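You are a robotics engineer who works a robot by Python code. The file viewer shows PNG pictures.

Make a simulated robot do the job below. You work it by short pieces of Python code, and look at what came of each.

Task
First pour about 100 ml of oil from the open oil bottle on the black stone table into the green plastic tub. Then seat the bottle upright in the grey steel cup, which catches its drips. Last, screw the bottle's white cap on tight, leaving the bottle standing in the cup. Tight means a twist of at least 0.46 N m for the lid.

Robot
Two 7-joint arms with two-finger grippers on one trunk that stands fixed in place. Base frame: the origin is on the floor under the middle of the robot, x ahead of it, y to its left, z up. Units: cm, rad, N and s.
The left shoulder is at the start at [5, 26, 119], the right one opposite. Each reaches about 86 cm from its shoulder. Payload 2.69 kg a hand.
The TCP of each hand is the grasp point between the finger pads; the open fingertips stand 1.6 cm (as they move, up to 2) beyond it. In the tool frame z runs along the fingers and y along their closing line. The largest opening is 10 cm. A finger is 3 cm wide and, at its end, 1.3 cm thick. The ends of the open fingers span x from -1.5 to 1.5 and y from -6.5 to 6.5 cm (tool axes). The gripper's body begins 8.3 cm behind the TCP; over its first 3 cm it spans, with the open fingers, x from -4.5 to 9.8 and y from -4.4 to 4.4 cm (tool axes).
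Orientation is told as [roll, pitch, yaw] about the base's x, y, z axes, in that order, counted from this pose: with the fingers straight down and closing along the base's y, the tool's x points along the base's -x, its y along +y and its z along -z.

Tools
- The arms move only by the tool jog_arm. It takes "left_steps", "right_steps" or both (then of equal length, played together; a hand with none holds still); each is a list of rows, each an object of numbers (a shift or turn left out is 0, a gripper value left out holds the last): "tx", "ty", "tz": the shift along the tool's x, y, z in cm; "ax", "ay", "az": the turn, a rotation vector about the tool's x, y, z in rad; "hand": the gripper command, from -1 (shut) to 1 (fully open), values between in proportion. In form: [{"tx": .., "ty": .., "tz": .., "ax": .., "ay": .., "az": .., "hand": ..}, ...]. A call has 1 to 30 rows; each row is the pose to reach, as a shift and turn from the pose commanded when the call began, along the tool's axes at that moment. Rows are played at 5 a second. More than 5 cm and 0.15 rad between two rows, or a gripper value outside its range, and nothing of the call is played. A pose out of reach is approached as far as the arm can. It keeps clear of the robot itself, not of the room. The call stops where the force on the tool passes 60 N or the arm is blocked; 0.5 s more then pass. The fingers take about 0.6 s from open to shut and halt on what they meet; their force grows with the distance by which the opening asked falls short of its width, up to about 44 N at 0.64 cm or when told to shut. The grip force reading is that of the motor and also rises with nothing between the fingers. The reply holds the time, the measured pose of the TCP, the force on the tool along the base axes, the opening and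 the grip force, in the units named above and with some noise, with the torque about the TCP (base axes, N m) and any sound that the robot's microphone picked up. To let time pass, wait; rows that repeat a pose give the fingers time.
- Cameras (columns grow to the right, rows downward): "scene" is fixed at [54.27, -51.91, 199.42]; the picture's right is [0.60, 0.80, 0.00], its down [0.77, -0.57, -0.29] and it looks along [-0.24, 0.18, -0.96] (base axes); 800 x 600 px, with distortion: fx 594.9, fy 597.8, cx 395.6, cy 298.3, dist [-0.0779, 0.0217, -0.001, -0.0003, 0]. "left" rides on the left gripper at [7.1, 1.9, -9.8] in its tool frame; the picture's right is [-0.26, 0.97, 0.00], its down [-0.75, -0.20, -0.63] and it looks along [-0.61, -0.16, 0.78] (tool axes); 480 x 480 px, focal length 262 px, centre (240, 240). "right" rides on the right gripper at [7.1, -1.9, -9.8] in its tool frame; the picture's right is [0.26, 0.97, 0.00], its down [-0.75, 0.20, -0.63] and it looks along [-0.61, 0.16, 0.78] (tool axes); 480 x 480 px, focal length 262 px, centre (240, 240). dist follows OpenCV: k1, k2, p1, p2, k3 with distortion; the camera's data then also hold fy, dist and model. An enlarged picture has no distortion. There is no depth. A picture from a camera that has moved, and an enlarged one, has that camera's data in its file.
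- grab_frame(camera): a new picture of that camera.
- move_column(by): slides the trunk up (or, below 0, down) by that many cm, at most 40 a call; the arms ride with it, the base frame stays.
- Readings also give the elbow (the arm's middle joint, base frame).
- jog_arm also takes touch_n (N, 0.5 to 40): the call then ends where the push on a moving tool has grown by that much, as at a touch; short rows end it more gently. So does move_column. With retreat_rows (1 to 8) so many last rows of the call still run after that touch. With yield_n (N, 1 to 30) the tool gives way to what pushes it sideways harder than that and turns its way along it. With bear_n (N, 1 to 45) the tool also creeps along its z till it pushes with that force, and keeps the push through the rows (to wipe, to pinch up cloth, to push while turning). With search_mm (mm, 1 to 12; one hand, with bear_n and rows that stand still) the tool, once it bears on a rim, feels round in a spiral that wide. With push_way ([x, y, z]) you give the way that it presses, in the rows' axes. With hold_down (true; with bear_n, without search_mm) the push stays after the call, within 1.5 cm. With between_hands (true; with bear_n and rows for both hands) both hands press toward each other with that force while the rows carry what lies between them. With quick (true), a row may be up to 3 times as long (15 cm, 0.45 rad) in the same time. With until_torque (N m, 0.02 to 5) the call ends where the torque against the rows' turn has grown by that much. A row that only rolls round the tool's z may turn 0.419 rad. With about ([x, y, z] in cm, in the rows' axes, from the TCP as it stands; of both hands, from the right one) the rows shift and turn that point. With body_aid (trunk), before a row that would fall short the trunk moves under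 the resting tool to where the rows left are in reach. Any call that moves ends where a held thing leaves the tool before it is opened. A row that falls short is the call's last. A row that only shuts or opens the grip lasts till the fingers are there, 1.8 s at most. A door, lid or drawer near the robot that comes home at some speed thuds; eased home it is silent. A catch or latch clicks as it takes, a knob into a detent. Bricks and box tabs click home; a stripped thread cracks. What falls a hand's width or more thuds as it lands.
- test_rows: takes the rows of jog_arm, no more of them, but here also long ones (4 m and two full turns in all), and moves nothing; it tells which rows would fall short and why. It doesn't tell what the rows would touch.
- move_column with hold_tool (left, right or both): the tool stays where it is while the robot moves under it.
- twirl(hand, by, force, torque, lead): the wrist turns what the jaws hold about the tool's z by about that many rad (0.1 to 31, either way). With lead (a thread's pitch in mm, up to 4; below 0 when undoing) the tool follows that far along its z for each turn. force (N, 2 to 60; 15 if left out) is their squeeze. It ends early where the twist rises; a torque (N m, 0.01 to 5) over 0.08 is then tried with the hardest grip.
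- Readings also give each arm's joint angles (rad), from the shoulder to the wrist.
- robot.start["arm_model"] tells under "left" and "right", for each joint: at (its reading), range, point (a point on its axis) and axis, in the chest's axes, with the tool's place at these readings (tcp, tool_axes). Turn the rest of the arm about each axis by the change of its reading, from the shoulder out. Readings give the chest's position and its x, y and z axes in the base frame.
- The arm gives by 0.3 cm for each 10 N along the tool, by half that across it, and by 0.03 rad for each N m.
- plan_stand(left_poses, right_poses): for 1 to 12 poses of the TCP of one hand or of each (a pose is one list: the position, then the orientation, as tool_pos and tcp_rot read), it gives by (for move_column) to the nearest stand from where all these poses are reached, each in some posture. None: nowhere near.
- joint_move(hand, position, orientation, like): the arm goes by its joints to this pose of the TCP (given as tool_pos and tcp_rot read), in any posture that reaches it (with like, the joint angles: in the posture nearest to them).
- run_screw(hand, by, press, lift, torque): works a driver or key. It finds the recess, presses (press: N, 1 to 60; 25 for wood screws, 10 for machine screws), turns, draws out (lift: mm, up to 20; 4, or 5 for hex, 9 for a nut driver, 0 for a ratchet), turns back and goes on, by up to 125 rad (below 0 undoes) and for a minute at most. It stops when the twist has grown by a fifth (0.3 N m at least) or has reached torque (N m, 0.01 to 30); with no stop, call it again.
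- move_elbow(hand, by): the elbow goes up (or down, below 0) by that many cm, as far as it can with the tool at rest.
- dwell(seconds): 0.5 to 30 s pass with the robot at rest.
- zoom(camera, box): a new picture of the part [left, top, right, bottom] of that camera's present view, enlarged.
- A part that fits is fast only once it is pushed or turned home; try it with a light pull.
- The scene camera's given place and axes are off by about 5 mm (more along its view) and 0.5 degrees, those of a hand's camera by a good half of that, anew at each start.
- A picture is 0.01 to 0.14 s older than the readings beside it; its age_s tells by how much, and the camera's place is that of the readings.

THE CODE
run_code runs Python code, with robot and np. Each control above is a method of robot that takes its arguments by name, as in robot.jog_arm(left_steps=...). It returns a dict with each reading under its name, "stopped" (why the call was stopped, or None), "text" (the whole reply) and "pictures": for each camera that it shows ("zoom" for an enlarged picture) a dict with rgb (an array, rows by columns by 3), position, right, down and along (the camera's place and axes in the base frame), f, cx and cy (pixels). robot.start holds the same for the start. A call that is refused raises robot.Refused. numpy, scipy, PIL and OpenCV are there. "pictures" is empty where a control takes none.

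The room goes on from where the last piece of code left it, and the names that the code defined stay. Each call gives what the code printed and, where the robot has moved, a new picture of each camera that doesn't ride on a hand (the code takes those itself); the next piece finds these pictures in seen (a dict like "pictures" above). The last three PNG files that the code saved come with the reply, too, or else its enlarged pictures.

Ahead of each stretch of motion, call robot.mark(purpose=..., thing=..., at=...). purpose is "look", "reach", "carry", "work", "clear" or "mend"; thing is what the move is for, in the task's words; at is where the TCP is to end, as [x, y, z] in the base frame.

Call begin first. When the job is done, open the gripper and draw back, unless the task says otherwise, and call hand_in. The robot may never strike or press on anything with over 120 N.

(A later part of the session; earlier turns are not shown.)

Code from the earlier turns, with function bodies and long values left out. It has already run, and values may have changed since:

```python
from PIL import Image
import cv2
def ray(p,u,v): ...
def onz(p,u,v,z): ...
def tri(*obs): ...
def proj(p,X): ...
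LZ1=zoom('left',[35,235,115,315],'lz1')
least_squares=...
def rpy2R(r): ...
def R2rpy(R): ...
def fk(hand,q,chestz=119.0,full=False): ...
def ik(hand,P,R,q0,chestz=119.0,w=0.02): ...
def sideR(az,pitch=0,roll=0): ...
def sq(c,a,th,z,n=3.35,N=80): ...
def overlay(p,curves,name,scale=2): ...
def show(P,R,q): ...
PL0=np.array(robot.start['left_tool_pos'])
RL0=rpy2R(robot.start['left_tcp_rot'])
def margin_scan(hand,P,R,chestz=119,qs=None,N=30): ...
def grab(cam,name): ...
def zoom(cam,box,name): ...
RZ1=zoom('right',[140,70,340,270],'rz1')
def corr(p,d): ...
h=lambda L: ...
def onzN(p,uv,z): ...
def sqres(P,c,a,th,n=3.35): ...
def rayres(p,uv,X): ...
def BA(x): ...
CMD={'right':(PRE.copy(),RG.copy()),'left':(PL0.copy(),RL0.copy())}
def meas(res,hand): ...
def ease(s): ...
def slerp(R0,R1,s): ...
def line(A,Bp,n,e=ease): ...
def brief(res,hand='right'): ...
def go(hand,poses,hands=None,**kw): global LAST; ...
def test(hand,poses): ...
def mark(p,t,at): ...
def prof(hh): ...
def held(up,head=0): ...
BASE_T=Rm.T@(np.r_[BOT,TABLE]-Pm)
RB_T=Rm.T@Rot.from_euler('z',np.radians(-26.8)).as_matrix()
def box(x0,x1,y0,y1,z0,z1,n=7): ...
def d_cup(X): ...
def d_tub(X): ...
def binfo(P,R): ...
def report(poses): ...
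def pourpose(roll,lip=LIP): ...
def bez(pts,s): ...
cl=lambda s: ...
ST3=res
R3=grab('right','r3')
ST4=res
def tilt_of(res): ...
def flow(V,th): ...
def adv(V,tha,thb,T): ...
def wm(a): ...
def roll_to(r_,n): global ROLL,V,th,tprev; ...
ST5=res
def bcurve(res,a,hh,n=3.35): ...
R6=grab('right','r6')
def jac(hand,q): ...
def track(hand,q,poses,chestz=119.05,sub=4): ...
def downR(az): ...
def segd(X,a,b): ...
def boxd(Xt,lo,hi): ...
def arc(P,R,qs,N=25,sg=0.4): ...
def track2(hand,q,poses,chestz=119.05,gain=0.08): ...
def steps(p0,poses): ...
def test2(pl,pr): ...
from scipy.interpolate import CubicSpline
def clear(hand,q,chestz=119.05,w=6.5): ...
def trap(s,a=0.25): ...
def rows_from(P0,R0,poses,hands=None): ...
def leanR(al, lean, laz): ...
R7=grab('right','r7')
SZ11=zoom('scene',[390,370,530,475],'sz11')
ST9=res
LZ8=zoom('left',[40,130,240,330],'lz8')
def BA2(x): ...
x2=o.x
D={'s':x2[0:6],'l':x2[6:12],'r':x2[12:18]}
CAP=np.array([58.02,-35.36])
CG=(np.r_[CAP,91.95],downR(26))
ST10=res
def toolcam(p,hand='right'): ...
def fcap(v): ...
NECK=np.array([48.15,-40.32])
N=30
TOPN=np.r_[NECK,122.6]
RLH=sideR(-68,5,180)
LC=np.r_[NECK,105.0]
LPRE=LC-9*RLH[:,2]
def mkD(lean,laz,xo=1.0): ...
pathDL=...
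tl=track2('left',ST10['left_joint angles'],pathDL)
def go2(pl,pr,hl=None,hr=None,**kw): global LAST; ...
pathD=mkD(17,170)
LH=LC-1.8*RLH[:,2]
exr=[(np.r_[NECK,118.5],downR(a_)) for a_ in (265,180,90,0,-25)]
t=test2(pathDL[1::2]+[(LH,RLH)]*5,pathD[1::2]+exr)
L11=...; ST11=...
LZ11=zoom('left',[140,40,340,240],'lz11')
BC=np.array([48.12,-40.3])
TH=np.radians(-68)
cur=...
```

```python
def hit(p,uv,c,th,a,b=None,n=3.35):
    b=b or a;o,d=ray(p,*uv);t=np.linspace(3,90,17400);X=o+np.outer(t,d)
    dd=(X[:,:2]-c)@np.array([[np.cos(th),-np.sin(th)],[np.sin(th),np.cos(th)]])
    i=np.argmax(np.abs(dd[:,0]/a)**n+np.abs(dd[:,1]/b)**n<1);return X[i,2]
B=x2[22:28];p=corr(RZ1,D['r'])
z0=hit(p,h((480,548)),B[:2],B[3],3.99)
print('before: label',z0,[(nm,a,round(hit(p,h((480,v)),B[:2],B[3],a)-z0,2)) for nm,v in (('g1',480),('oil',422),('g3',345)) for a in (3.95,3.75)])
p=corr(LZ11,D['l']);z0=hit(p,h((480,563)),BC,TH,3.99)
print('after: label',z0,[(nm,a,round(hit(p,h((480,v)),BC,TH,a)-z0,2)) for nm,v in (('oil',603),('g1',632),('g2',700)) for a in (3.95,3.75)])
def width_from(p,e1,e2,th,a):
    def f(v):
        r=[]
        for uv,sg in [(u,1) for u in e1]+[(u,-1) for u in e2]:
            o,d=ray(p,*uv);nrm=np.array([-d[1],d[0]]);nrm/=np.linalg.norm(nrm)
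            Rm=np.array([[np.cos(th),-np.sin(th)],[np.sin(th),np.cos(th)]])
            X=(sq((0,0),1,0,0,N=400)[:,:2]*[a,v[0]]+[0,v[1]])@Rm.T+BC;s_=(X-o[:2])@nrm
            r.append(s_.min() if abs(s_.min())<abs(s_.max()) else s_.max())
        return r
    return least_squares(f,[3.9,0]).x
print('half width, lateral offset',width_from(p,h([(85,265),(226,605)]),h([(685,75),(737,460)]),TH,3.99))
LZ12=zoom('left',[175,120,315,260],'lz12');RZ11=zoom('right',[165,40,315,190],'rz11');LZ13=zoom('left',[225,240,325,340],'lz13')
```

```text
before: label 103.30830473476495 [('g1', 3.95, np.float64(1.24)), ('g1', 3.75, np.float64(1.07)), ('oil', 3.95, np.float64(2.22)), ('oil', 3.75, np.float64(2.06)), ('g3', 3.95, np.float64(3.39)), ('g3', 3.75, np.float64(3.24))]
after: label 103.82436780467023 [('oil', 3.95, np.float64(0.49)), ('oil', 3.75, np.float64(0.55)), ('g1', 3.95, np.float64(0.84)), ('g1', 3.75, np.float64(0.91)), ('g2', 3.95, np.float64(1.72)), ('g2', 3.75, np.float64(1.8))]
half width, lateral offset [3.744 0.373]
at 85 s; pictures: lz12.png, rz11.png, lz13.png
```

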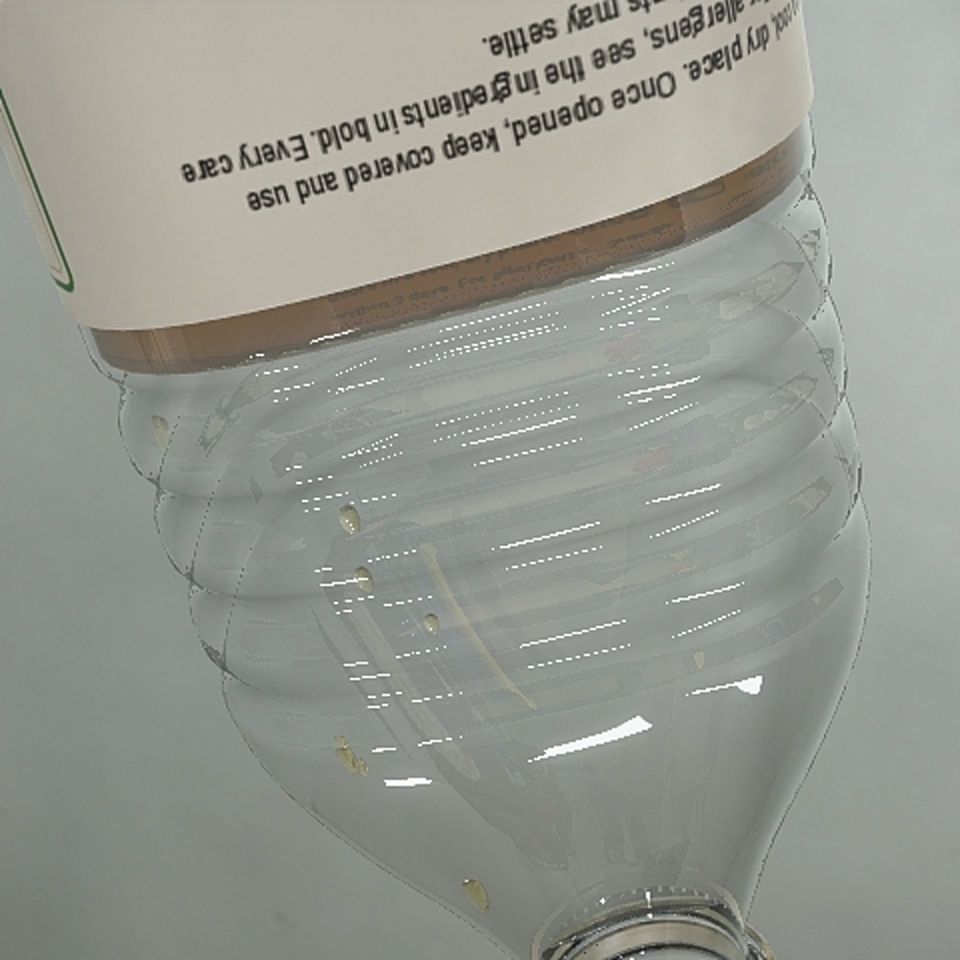

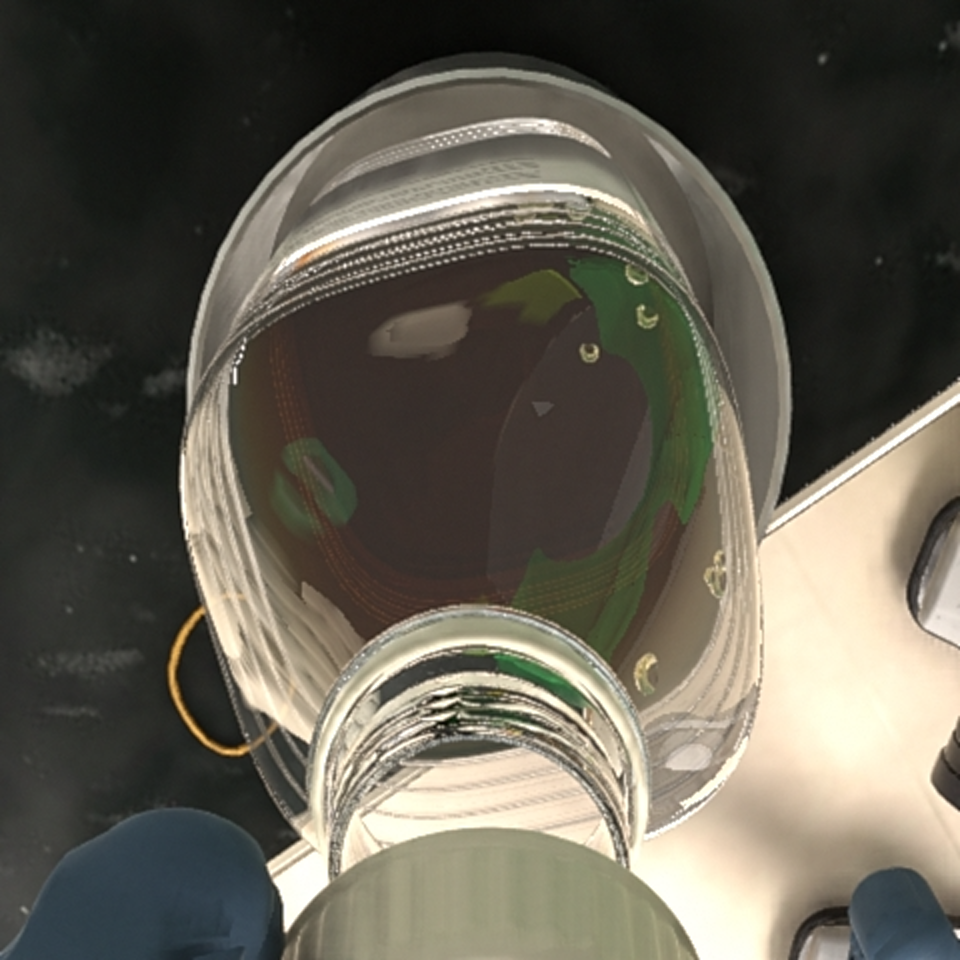

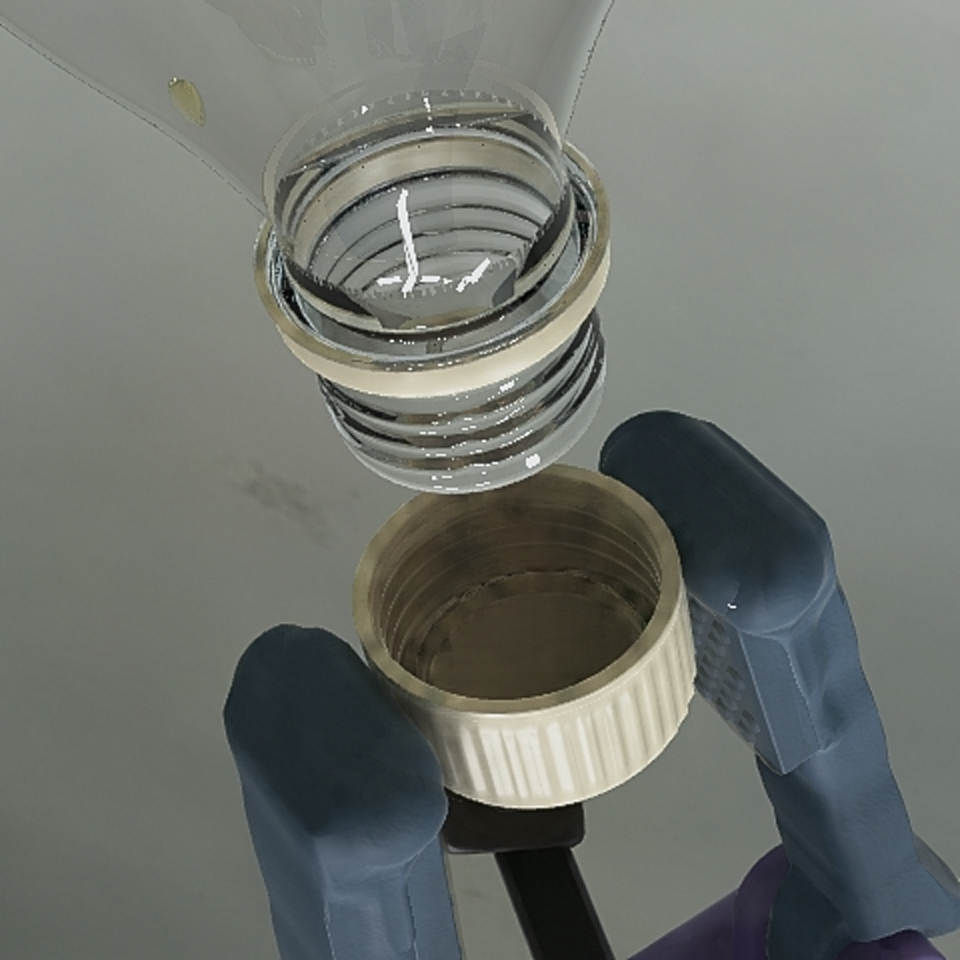

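```python
for st in (ST3,ST4,ST5): print(st['clock'],st.get('left_mean force'),st['right_mean force'])
for T in (0.6,0.6,0.6,3,3):
    rr=robot.dwell(seconds=T);print(T,rr['left_mean force'],rr['right_mean force'])
def crop(p,box,k,name,gain=1.5):
    im=cv2.resize(p['rgb'][box[1]:box[3],box[0]:box[2]],None,fx=k,fy=k,interpolation=cv2.INTER_CUBIC)
    im=np.clip(im*gain,0,255).astype(np.uint8);Image.fromarray(im).save(name+'.png');return im
crop(RZ1,[100,20,420,310],4,'a',1.8)
crop(R3,[130,100,390,340],5,'b',1.8)
crop(R6,[130,100,390,340],5,'c',1.8)
```

```text
12.4 [-0.15, 0.02, 0.14] [0.05, 0.05, -7.65]
20.3 [-0.12, 0.08, -0.04] [-0.07, 0.08, -7.52]
46.4 [0.0, -0.02, 0.06] [-0.06, 0.02, -6.83]
0.6 [0.03, 0.28, -0.22] [0.33, 0.07, 0.19]
0.6 [0.17, 0.08, -0.29] [-0.34, 0.02, 0.17]
0.6 [-0.11, 0.18, 0.02] [-0.19, 0.05, -0.13]
3 [0.16, 0.13, -0.06] [-0.03, 0.0, -0.24]
3 [-0.03, 0.03, 0.04] [-0.19, -0.2, 0.0]
at 93 s; pictures: scene, a.png, b.png, c.png
```

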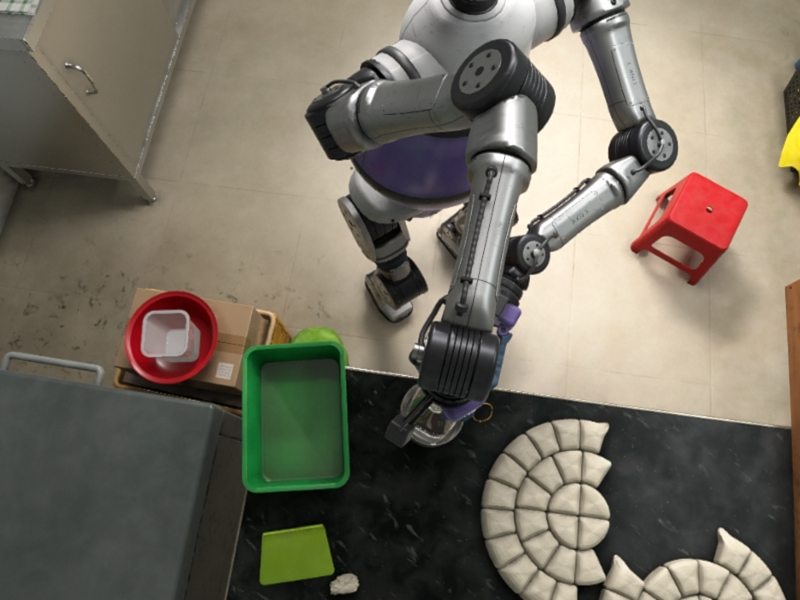

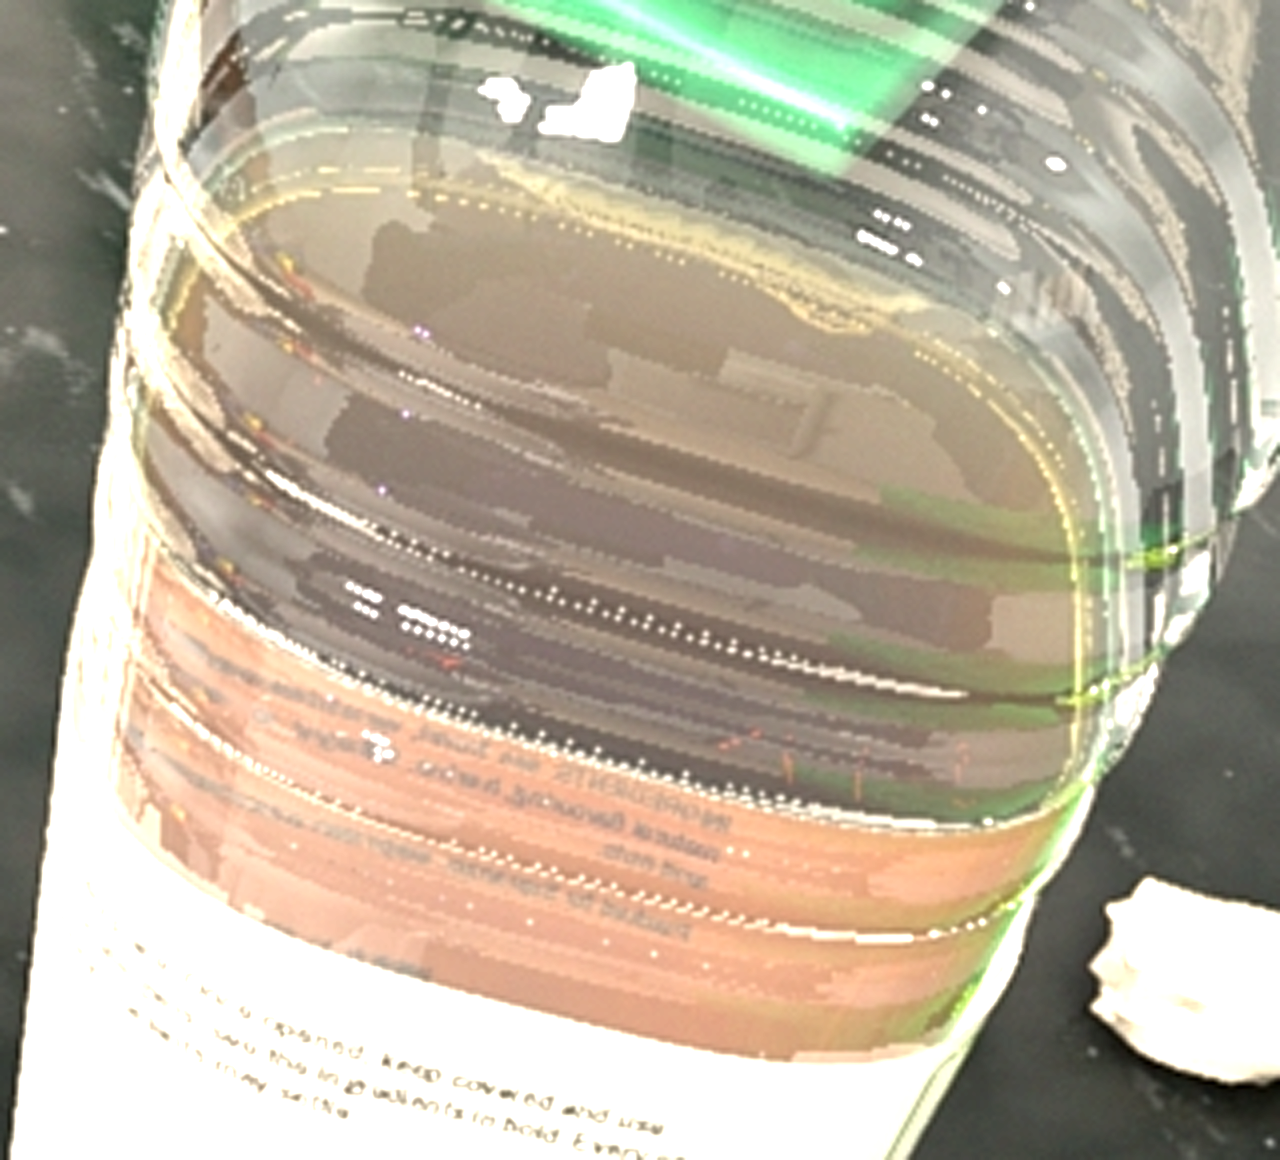

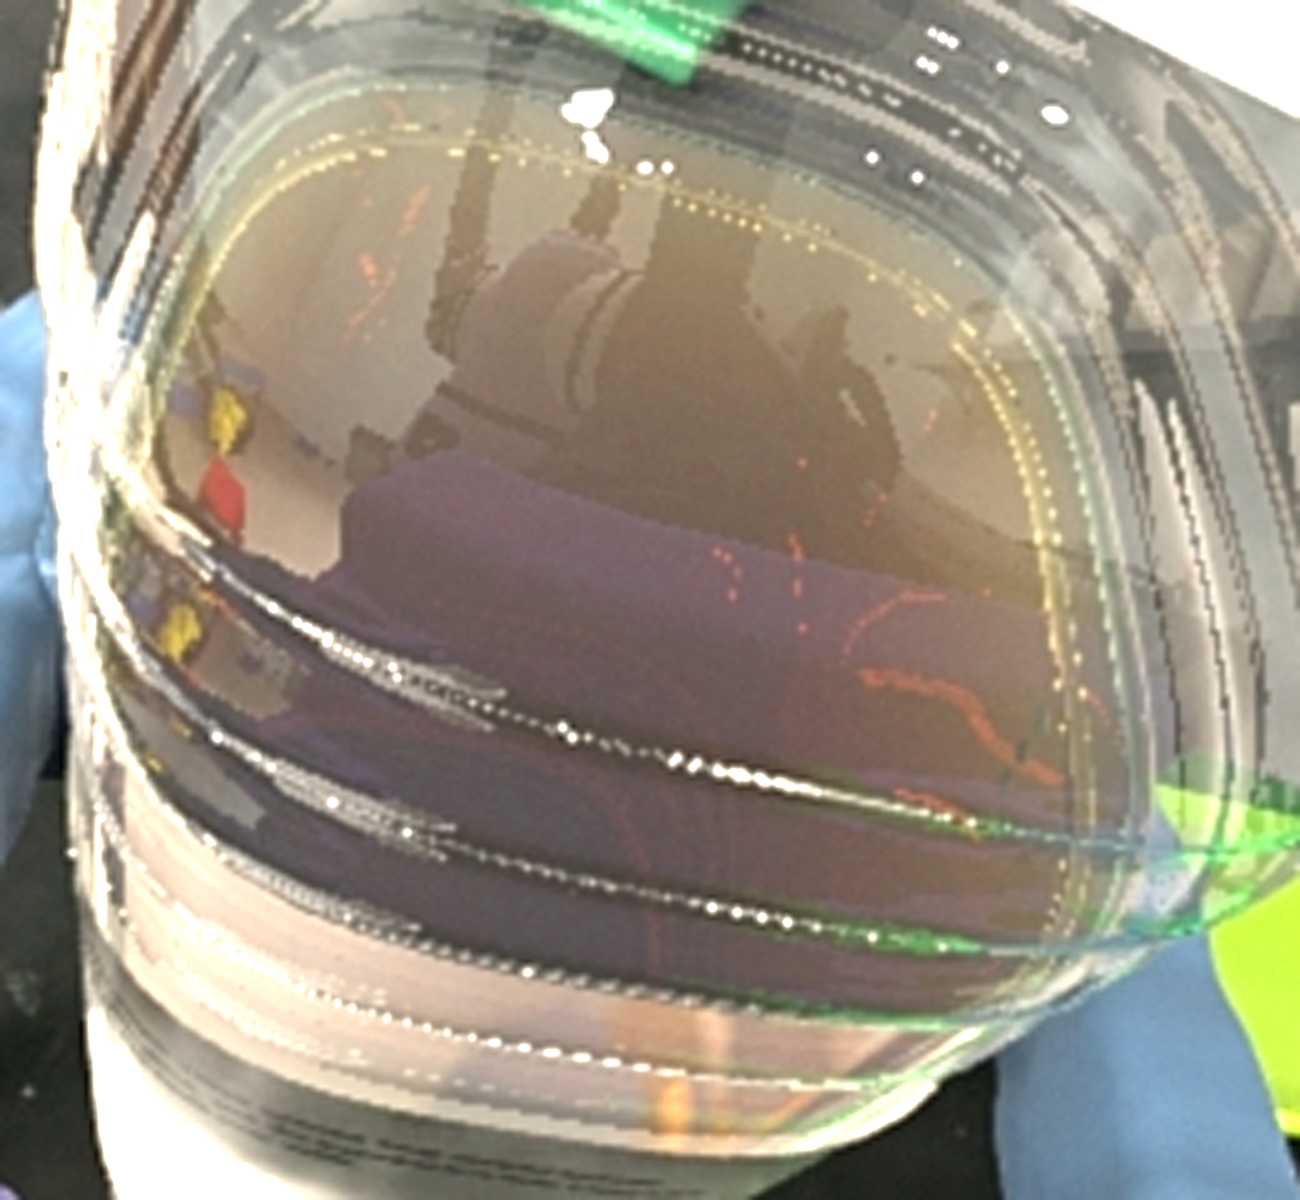

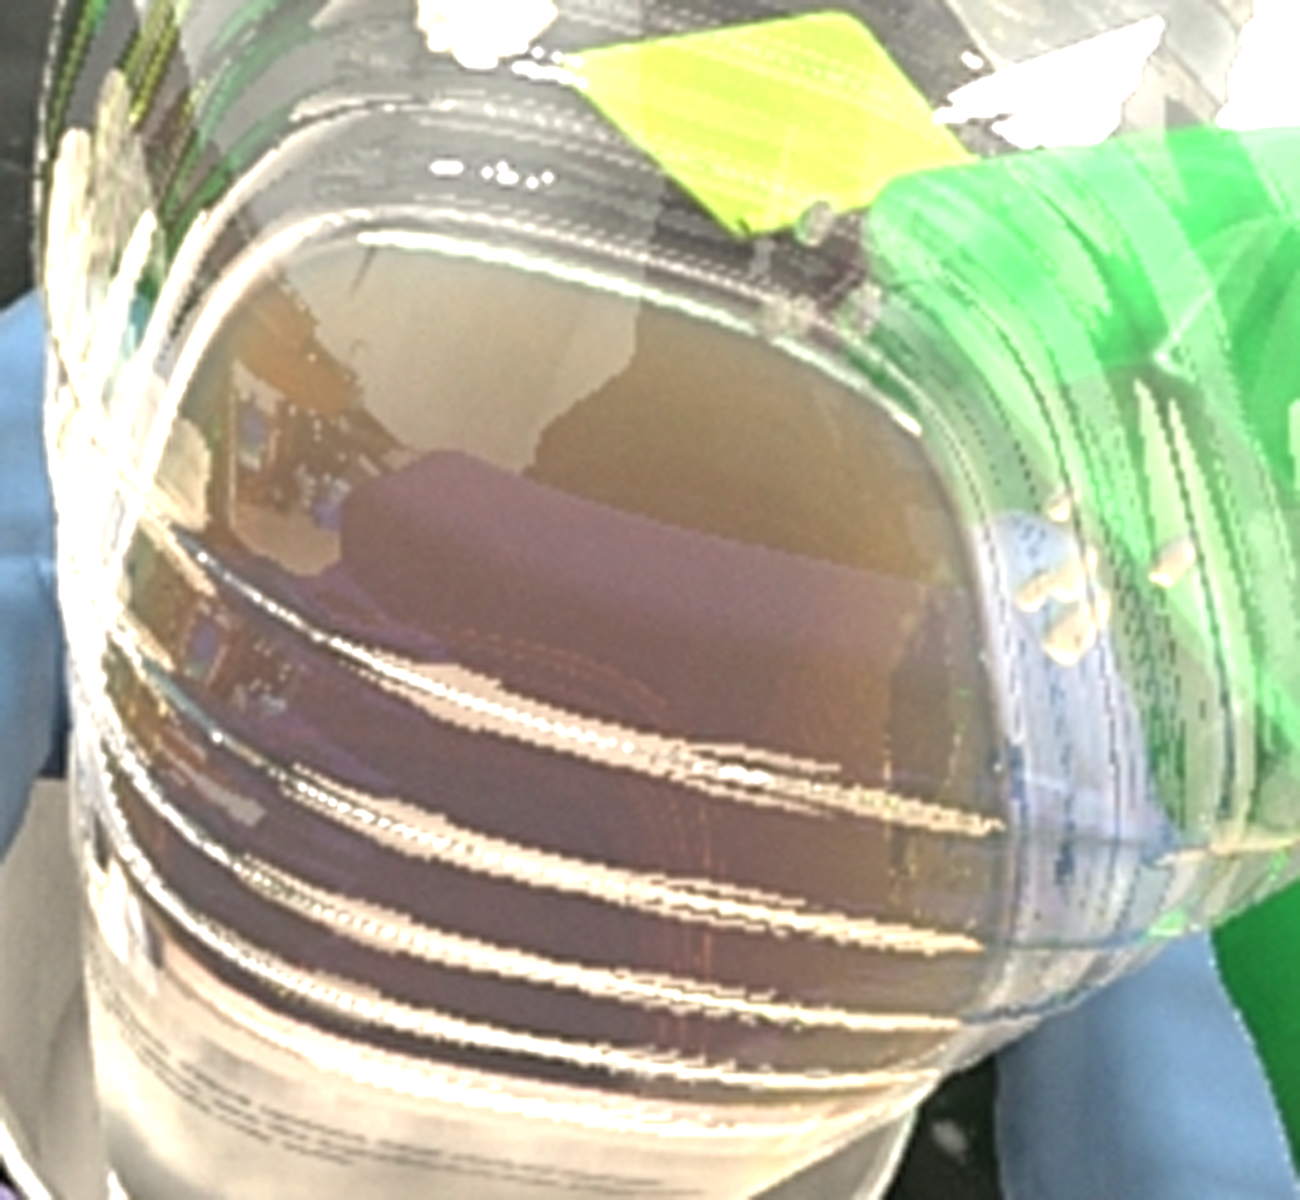

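```python
def uncrop(L,box,k): return (np.array(L,float)+0.5)/k-0.5+box[:2]
def botcam(p):
    q=toolcam(p);q=dict(q);q['position']=RB_T.T@(q['position']-BASE_T)
    for k in ('right','down','along'): q[k]=RB_T.T@q[k]
    return q
bx=[130,100,390,340]
far_b=uncrop([(300,118),(360,92),(430,85),(520,92),(640,120),(760,160),(870,210),(960,265),(1030,350),(1070,460),(1095,570),(1115,660)],bx,5)
far_a=uncrop([(280,270),(340,240),(400,235),(480,245),(580,272),(680,303),(780,343),(860,385),(920,435),(960,520),(985,630),(1003,760)],bx,5)
near_b=uncrop([(250,885),(350,925),(450,960),(550,985),(650,1003),(750,1015)],bx,5)
near_a=uncrop([(250,990),(350,1030),(450,1058),(550,1078),(650,1095),(750,1105)],bx,5)
pb=botcam(R3)
def sres(P,c,a,b,n=3.35): d=P[:,:2]-c;return ((np.abs(d[:,0]/a)**n+np.abs(d[:,1]/b)**n)**(1/n)-1)*a
for free in (0,1):
    def f(v):
        c=v[:2];da=v[6]*free
        return np.r_[sres(onzN(pb,np.r_[far_b,near_b],v[2]),c,v[4],v[5]),sres(onzN(pb,np.r_[far_a,near_a],v[3]),c,v[4]+da,v[5]+da),0.3*(c-[-0.1,0]),0.01*v[6]]
    o=least_squares(f,[0,0,15.4,13.9,3.8,3.7,0]);print(o.x,'drop',o.x[2]-o.x[3],np.abs(o.fun).max())
p=corr(RZ1,D['r']);bx=[100,20,420,310]
fb=uncrop([(210,180),(280,138),(360,128),(450,138),(600,175),(750,230),(900,292),(1000,338),(1070,420),(1103,520),(1110,600),(200,600),(300,660),(450,722),(600,770),(750,812),(900,832),(1000,828)],bx,4)
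o=least_squares(lambda v:np.r_[sqres(onzN(p,fb,v[0]),v[2:4],v[1],B[3]),v[2:4]-B[:2]],[105.3,3.8,*B[:2]]);print('RZ1',o.x,o.x[0]-B[4],np.abs(o.fun).max())
p=corr(LZ12,D['l'])
# heights along the left silhouette
def zsil(p,uv,dist):
    o,d=ray(p,*uv);return o[2]+d[2]/np.hypot(*d[:2])*dist
o_,d_=ray(p,*h((75,322)));dist=(103.82-o_[2])/d_[2]*np.hypot(*d_[:2]);print(dist,[round(zsil(p,h(u),dist)-103.82,2) for u in [(100,355),(122,385),(158,490),(190,585),(222,670)]])
crop(LZ1,[130,60,430,310],4,'a',1.6)
crop(R7,[160,100,340,250],7,'b',1.4)
crop(LZ8,[70,170,200,300],8,'c',1.5);
```

```text
[-0.242  0.098 15.805 14.283  3.728  3.312  0.   ] drop 1.5221644720488978 0.14287429472573998
[-0.242  0.098 15.806 14.282  3.726  3.31   0.003] drop 1.524482892491264 0.1428799080495192
RZ1 [105.406   3.743  55.497 -51.211] 2.0708469796792883 0.19011390313667065
17.123593497519355 [np.float64(0.36), np.float64(0.7), np.float64(1.79), np.float64(2.84), np.float64(3.86)]
at 93 s; pictures: a.png, b.png, c.png
```

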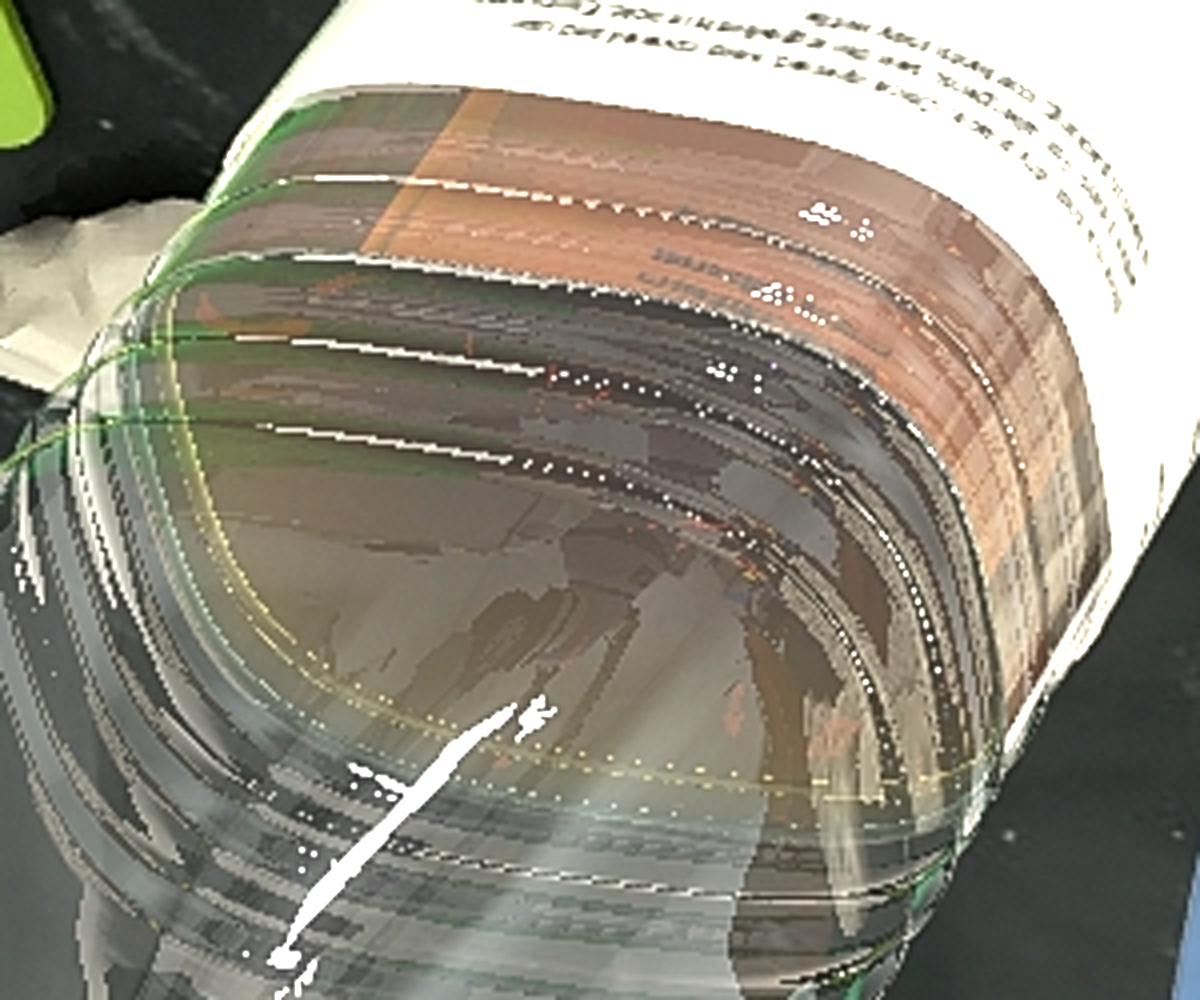

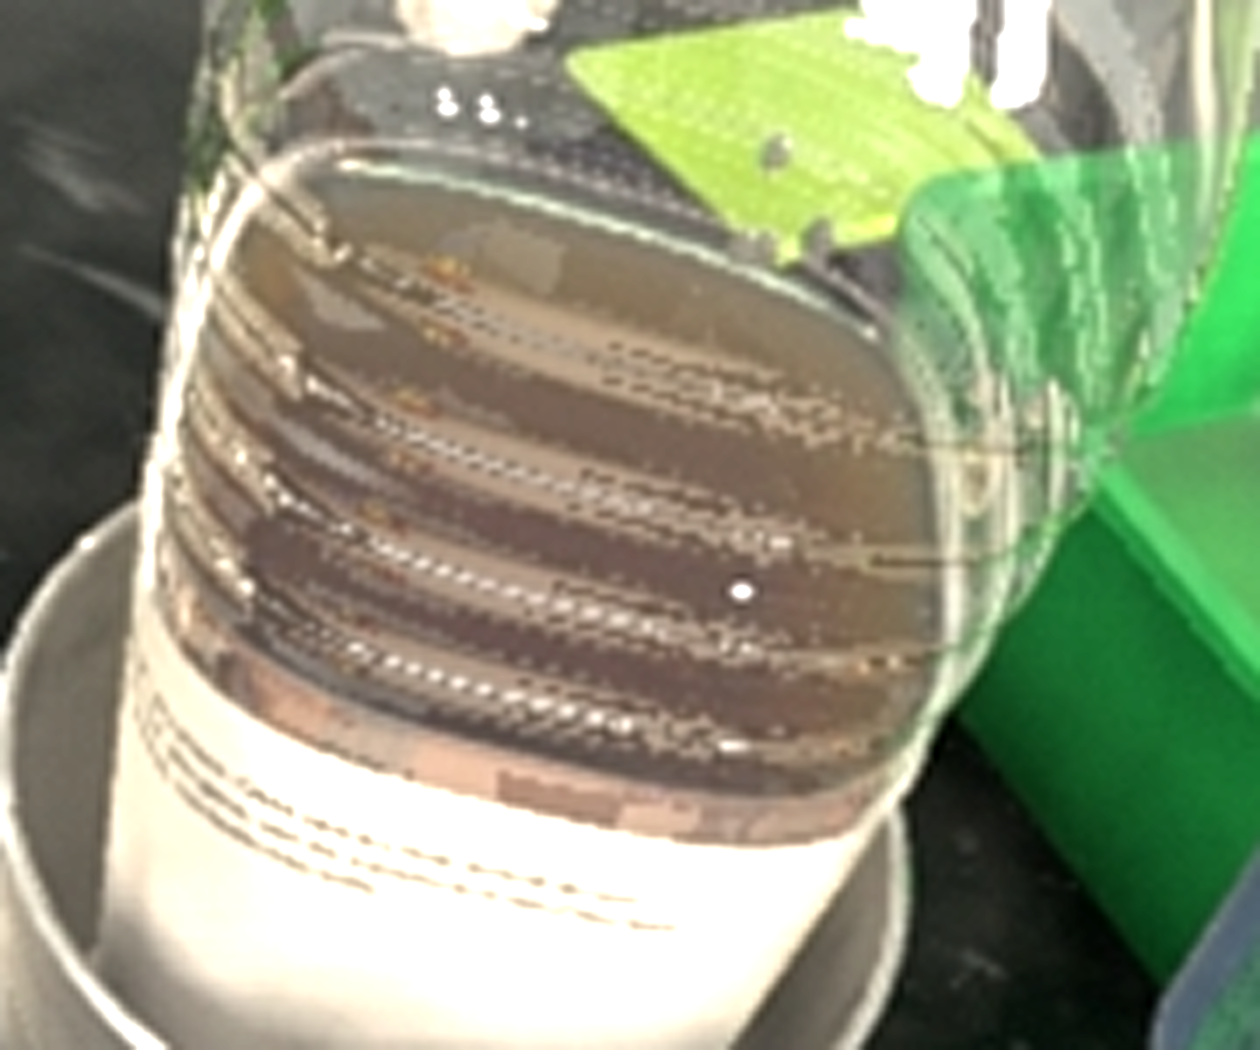

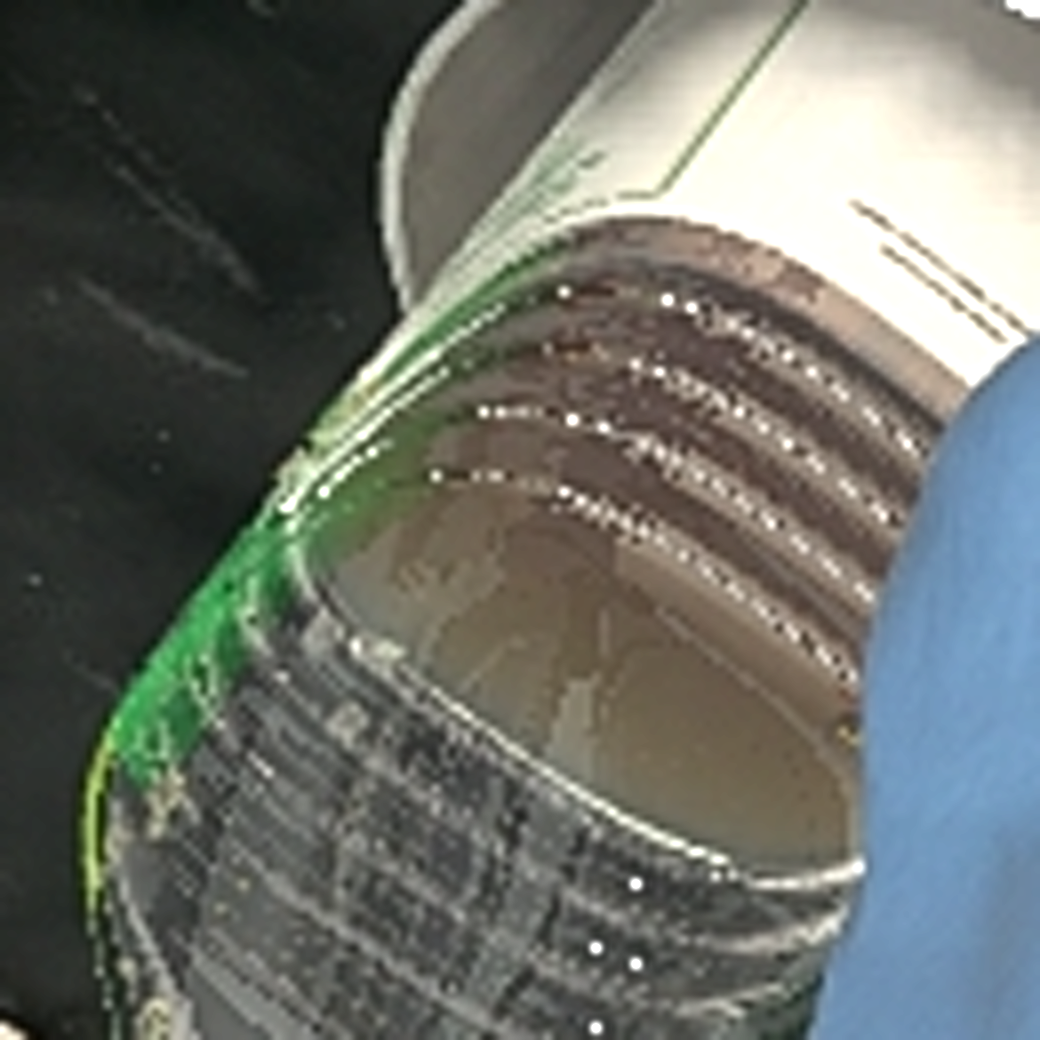

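```python
qnow=np.array(ST11['right_joint angles'])
for OUT in ([56,-36,122.5],[58,-33.5,122],[59,-32,121]):
    po=line(CMD['right'],(np.array(OUT),downR(180)),15);q1_=track2('right',qnow,po)[-1][0]
    q,e=ik('right',np.r_[CAP+[0.3,0.1],96.3],downR(26),np.array(ST9['right_joint angles']));print(OUT,q1_,q,e)
    for s_ in np.linspace(0,1,11):
        qq=q1_+(q-q1_)*s_;P,R,pts=fk('right',qq,full=True);print('     ',P,R[:,2],pts[3],clear('right',qq,w=4.3))
# flow model anchored to the visual amount and the two puddle areas
tt=[23.7,24.2,25.8,29.7,30.1,34.4,34.8,39.5,39.9,41.2,42.1,43];tht=[76.65,76.65,82.33,82.33,82.97,82.97,83.18,83.2,83.92,83.92,76.7,76.7]
def sim(t0,k,p,tt,tht,V0=0):
    ts=np.arange(tt[0],tt[-1],0.02);V=V0;Vs=[]
    for th_ in np.interp(ts,tt,tht): V+=0.02*k*(max(46*(th_-t0)-V,0)/100)**p;Vs.append(V)
    return ts,np.array(Vs)
from scipy.optimize import brentq
for t0 in (79,80,81):
    for p_ in (1.5,2.0):
        k=brentq(lambda k:sim(t0,k,p_,tt,tht)[1][-1]-82,0.1,500);ts,Vs=sim(t0,k,p_,tt,tht);v1,v2=np.interp([27.5,32.7],ts,Vs)
        print(t0,p_,round(k,1),'thick',round(v1/52.8,3),round(v2/174,3),'top-up',[round(sim(t0,k,p_,[0,1.2,1.2+T,2.0+T],[76.7,tp,tp,76.7],82)[1][-1]-82,1) for tp,T in ((84.5,1.6),(85,1.0),(85,1.2))])
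```

```text
[56, -36, 122.5] [ 2.237 -0.327  2.009  1.119 -2.211 -1.688 -0.689] [ 1.116 -0.32   0.845  1.3   -0.961 -1.943  1.988] 2.2374876918865833e-07
      [ 56.   -36.   122.45] [-0.  0. -1.] [ 30.556 -17.121 138.004] [21.729 20.825  5.682]
      [ 56.362 -37.092 119.285] [-0.017  0.029 -0.999] [ 32.437 -17.225 135.228] [18.476 17.778  3.618]
      [ 56.671 -38.053 116.353] [-0.025  0.046 -0.999] [ 34.007 -17.306 132.271] [15.439 15.043  2.595]
      [ 56.957 -38.846 113.626] [-0.025  0.054 -0.998] [ 35.251 -17.361 129.166] [12.606 12.595  1.153]
      [ 57.242 -39.423 111.07 ] [-0.021  0.052 -0.998] [ 36.157 -17.391 125.947] [ 9.984 10.39   0.464]
      [ 57.536 -39.729 108.638] [-0.015  0.044 -0.999] [ 36.714 -17.395 122.649] [7.599 8.394 0.513]
      [ 57.837 -39.705 106.277] [-0.007  0.032 -0.999] [ 36.916 -17.374 119.307] [5.536 6.592 0.704]
      [ 58.121 -39.292 103.923] [-0.     0.019 -1.   ] [ 36.759 -17.328 115.957] [3.968 5.019 0.964]
      [ 58.346 -38.438 101.514] [ 0.004  0.007 -1.   ] [ 36.244 -17.258 112.634] [3.163 3.811 0.253]
      [ 58.443 -37.102  98.989] [ 0.005  0.    -1.   ] [ 35.372 -17.165 109.377] [3.394 3.232 1.168]
      [ 58.32 -35.26  96.3 ] [ 0. -0. -1.] [ 34.151 -17.052 106.222] [3.447 3.601 2.615]
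[58, -33.5, 122] [ 2.212 -0.331  2.04   1.037 -2.199 -1.696 -0.601] [ 1.116 -0.32   0.845  1.3   -0.961 -1.943  1.988] 2.2374876918865833e-07
      [ 58.   -33.5  121.95] [-0.  0. -1.] [ 31.02  -16.957 137.283] [21.915 21.324  7.51 ]
      [ 58.125 -34.844 118.543] [-0.026  0.031 -0.999] [ 32.788 -17.083 134.538] [18.472 18.007  5.612]
      [ 58.172 -36.051 115.426] [-0.04   0.053 -0.998] [ 34.257 -17.185 131.627] [15.284 15.057  3.744]
      [ 58.185 -37.089 112.576] [-0.045  0.064 -0.997] [ 35.412 -17.26  128.583] [12.361 12.46   2.227]
      [ 58.197 -37.916 109.963] [-0.044  0.065 -0.997] [ 36.243 -17.308 125.436] [ 9.71  10.183  1.698]
      [ 58.23  -38.478 107.544] [-0.037  0.059 -0.998] [ 36.743 -17.33  122.218] [7.367 8.193 1.356]
      [ 58.293 -38.716 105.267] [-0.028  0.047 -0.999] [ 36.904 -17.324 118.962] [5.411 6.46  1.466]
      [ 58.378 -38.566 103.071] [-0.019  0.032 -0.999] [ 36.724 -17.293 115.701] [3.983 4.996 0.906]
      [ 58.452 -37.971 100.888] [-0.009  0.017 -1.   ] [ 36.203 -17.236 112.468] [3.305 3.898 0.312]
      [ 58.46  -36.88   98.651] [-0.003  0.006 -1.   ] [ 35.344 -17.155 109.297] [3.541 3.346 1.337]
      [ 58.32 -35.26  96.3 ] [ 0. -0. -1.] [ 34.151 -17.052 106.222] [3.447 3.601 2.615]
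[59, -32, 121] [ 2.194 -0.342  2.064  1.013 -2.193 -1.682 -0.558] [ 1.116 -0.32   0.845  1.3   -0.961 -1.943  1.988] 2.2374876918865833e-07
      [ 59.   -32.   120.95] [-0.  0. -1.] [ 31.274 -16.597 136.731] [21.666 21.102  8.607]
      [ 58.976 -33.532 117.524] [-0.03   0.032 -0.999] [ 32.968 -16.764 134.019] [18.179 17.712  6.623]
      [ 58.874 -34.917 114.414] [-0.047  0.055 -0.997] [ 34.372 -16.904 131.153] [14.971 14.716  4.249]
      [ 58.742 -36.126 111.6  ] [-0.053  0.067 -0.996] [ 35.472 -17.018 128.16 ] [12.05  12.1    2.805]
      [ 58.617 -37.116 109.05 ] [-0.052  0.07  -0.996] [ 36.259 -17.104 125.07 ] [9.435 9.845 2.339]
      [ 58.527 -37.834 106.723] [-0.046  0.064 -0.997] [ 36.726 -17.163 121.914] [7.158 7.908 1.812]
      [ 58.483 -38.222 104.566] [-0.036  0.052 -0.998] [ 36.867 -17.193 118.722] [5.288 6.259 1.809]
      [ 58.48  -38.214 102.516] [-0.025  0.037 -0.999] [ 36.679 -17.196 115.526] [3.96  4.892 0.712]
      [ 58.492 -37.75  100.503] [-0.014  0.021 -1.   ] [ 36.162 -17.172 112.355] [3.358 3.882 0.448]
      [ 58.465 -36.778  98.453] [-0.005  0.008 -1.   ] [ 35.318 -17.124 109.244] [3.604 3.374 1.413]
      [ 58.32 -35.26  96.3 ] [ 0. -0. -1.] [ 34.151 -17.052 106.222] [3.447 3.601 2.615]
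79 1.5 3.1 thick 0.218 0.226 top-up [np.float64(12.9), np.float64(11.2), np.float64(12.7)]
79 2.0 2.6 thick 0.219 0.229 top-up [np.float64(13.5), np.float64(12.3), np.float64(14.0)]
80 1.5 5.7 thick 0.217 0.231 top-up [np.float64(13.6), np.float64(12.5), np.float64(14.3)]
80 2.0 5.9 thick 0.221 0.236 top-up [np.float64(14.8), np.float64(14.6), np.float64(16.6)]
81 1.5 16.1 thick 0.231 0.245 top-up [np.float64(16.7), np.float64(17.4), np.float64(19.8)]
81 2.0 23.4 thick 0.241 0.252 top-up [np.float64(19.2), np.float64(22.2), np.float64(25.1)]
at 93 s; pictures: none, as the robot has not moved
```

```python
OUT=(np.array([58,-34.5,122.]),downR(150));N=18
po=line(CMD['right'],OUT,N,lambda s:trap(s,0.25))
LWAIT=np.array([43,5,109.])
pl=[(bez([LPRE,LPRE-16*RLH[:,2],LWAIT],trap(k/N,0.3)),RLH) for k in range(1,N+1)]
print(steps(CMD['right'],po),steps(CMD['left'],pl),test2(pl,po))
q1_=track2('right',qnow,po)[-1][0]
MID=(np.array([60.5,-34.5,108]),leanR(40,10,-50))
q,e=ik('right',*MID,np.array([1.3,-0.28,0.8,1.25,-1.05,-1.93,1.7]));qMID=q;print(q,e)
for s_ in np.linspace(0,1,9):
    qq=q1_+(q-q1_)*s_;P,R,pts=fk('right',qq,full=True);print('     ',P,R[:,2],pts[3],clear('right',qq,w=4.3))
N=18
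pdn=[(bez([MID[0],[*CAP,101],[*CAP,92.6]],trap(k/N,0.3)),slerp(MID[1],downR(26),ease(cl(k/14)))) for k in range(1,N+1)]
for (P,R),(q,n) in list(zip(pdn,track2('right',qMID,pdn)))[2::3]: print('  ',P,q,round(n,2),clear('right',q,w=4.3))
```

```text
(np.float64(0.8486409695500882), 0.14867619554025796) (np.float64(3.2417057047191498), 2.780011599657757e-16) every row is in reach
[ 1.297 -0.354  0.765  1.292 -1.091 -1.964  1.749] 2.361839552845767e-06
      [ 58.   -34.5  121.95] [-0.  0. -1.] [ 31.534 -17.328 136.716] [21.458 21.127  5.957]
      [ 57.937 -36.174 119.297] [-0.015  0.013 -1.   ] [ 33.191 -17.292 133.918] [18.504 18.42   4.294]
      [ 57.93  -37.525 117.079] [-0.015  0.012 -1.   ] [ 34.539 -17.213 130.974] [15.941 16.213  3.942]
      [ 58.04  -38.485 115.232] [-0.005 -0.    -1.   ] [ 35.567 -17.092 127.912] [13.746 14.427  3.02 ]
      [ 58.304 -38.971 113.673] [ 0.013 -0.023 -1.   ] [ 36.267 -16.926 124.761] [11.919 12.968  2.213]
      [ 58.731 -38.895 112.298] [ 0.035 -0.052 -0.998] [ 36.63  -16.719 121.552] [10.493 11.76   2.284]
      [ 59.295 -38.169 110.983] [ 0.061 -0.083 -0.995] [ 36.652 -16.471 118.314] [ 9.546 10.793  3.212]
      [ 59.924 -36.72  109.594] [ 0.087 -0.112 -0.99 ] [ 36.328 -16.185 115.081] [ 9.19  10.129  4.491]
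      [ 60.5 -34.5 108. ] [ 0.112 -0.133 -0.985] [ 35.656 -15.865 111.884] [9.546 9.937 6.773]
   [ 60.183 -34.61  107.068] [ 1.29  -0.359  0.791  1.299 -1.101 -1.96   1.767] 0.0 [8.964 9.118 6.143]
   [ 59.371 -34.891 104.237] [ 1.256 -0.366  0.838  1.318 -1.102 -1.949  1.813] 0.0 [7.257 6.857 4.376]
   [ 58.64  -35.145 100.65 ] [ 1.215 -0.367  0.892  1.324 -1.089 -1.929  1.875] 0.0 [5.452 4.595 2.853]
   [ 58.19  -35.301  96.904] [ 1.17  -0.364  0.938  1.315 -1.062 -1.894  1.931] 0.0 [4.099 3.445 2.452]
   [ 58.031 -35.356  93.705] [ 1.12  -0.361  0.952  1.305 -1.027 -1.85   1.955] 0.0 [2.506 2.217 2.319]
   [ 58.02 -35.36  92.6 ] [ 1.095 -0.355  0.943  1.3   -1.003 -1.838  1.965] 0.0 [2.071 1.799 2.023]
at 93 s; pictures: scene
```

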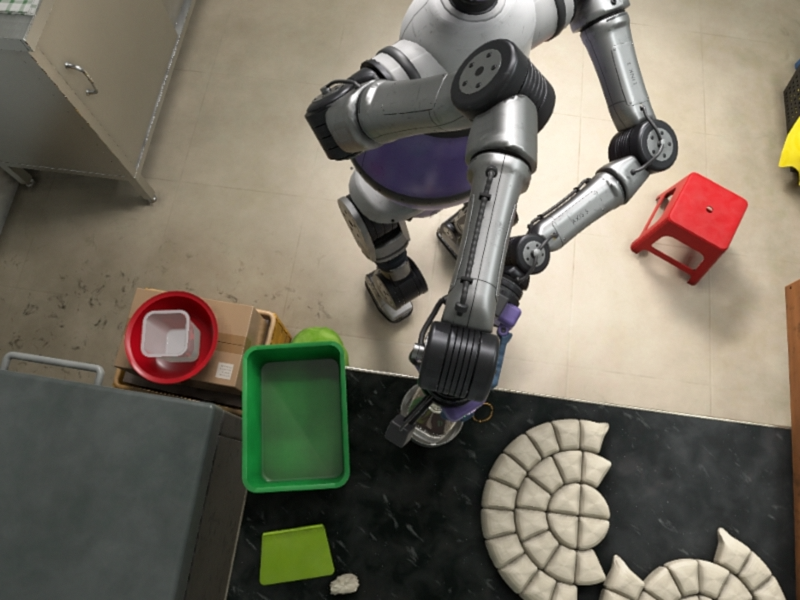

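```python
MID=(np.array([63,-36.5,108]),leanR(40,12,-60))
qMID,e=ik('right',*MID,np.array([1.3,-0.22,0.8,1.15,-1.05,-1.88,1.7]));print(qMID,e)
cm=np.min([clear('right',q1_+(qMID-q1_)*s_,w=4.3) for s_ in np.linspace(0,1,15)],0);print(cm);assert cm.min()>2
mark('mend','white cap',[*CAP,92])
res=go2(pl,po);print(res['stopped'],res['right_joint angles'],res['left_tool_pos'])
res=robot.joint_move(hand='right',position=[float(v) for v in MID[0]],orientation=[float(v) for v in R2rpy(MID[1])],like=[float(v) for v in qMID]);CMD['right']=MID;brief(res)
N=18
pdn=[(bez([MID[0],[*CAP,101],[*CAP,96],[*CAP,92.0]],trap(k/N,0.35)),slerp(MID[1],downR(26),ease(cl(k/13)))) for k in range(1,N+1)]
for (P,R),(q,n) in list(zip(pdn,track2('right',res['right_joint angles'],pdn)))[2::3]: print('  ',P,q,round(n,2),clear('right',q,w=4.3))
print(test('right',pdn))
```

```text
[ 1.339 -0.279  0.77   1.132 -1.082 -1.903  1.805] 3.293204769199461e-06
[ 8.869 11.003  4.047]
None [2.126, -0.344, 1.852, 1.031, -2.056, -1.77, -0.134] [43.11, 4.75, 108.86]
clock: 99.8
right_tool_pos: [63.03, -36.62, 107.99]
right_tcp_rot: [0.205, -0.037, -2.446]
right_ft_force: [0.3, 0.1, -0.1]
right_torque: [0.0, 0.01, -0.01]
right_gripper_width: 3.65
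right_grasp_force: 43.8
right_joint angles: [1.34, -0.278, 0.77, 1.129, -1.08, -1.906, 1.803]
right_elbow: [36.44, -18.29, 112.98]
chest position: [0.07, 0.0, 118.89]
   [ 62.142 -36.304 106.74 ] [ 1.316 -0.298  0.793  1.173 -1.091 -1.91   1.815] 0.0 [8.397 9.796 6.505]
   [ 60.17  -35.852 103.215] [ 1.251 -0.336  0.84   1.263 -1.094 -1.92   1.844] 0.0 [6.753 6.75  4.262]
   [ 58.642 -35.502  98.875] [ 1.187 -0.358  0.897  1.313 -1.072 -1.907  1.898] 0.0 [5.031 4.073 2.742]
   [ 58.093 -35.377  95.124] [ 1.138 -0.359  0.939  1.31  -1.036 -1.875  1.948] 0.0 [3.117 2.89  2.358]
   [ 58.021 -35.36   92.744] [ 1.097 -0.355  0.942  1.301 -1.004 -1.841  1.965] 0.0 [2.124 1.857 2.146]
   [ 58.02 -35.36  92.  ] [ 1.078 -0.349  0.93   1.296 -0.983 -1.836  1.974] 0.0 [1.812 1.58  1.553]
every row is in reach
at 100 s; pictures: scene
```

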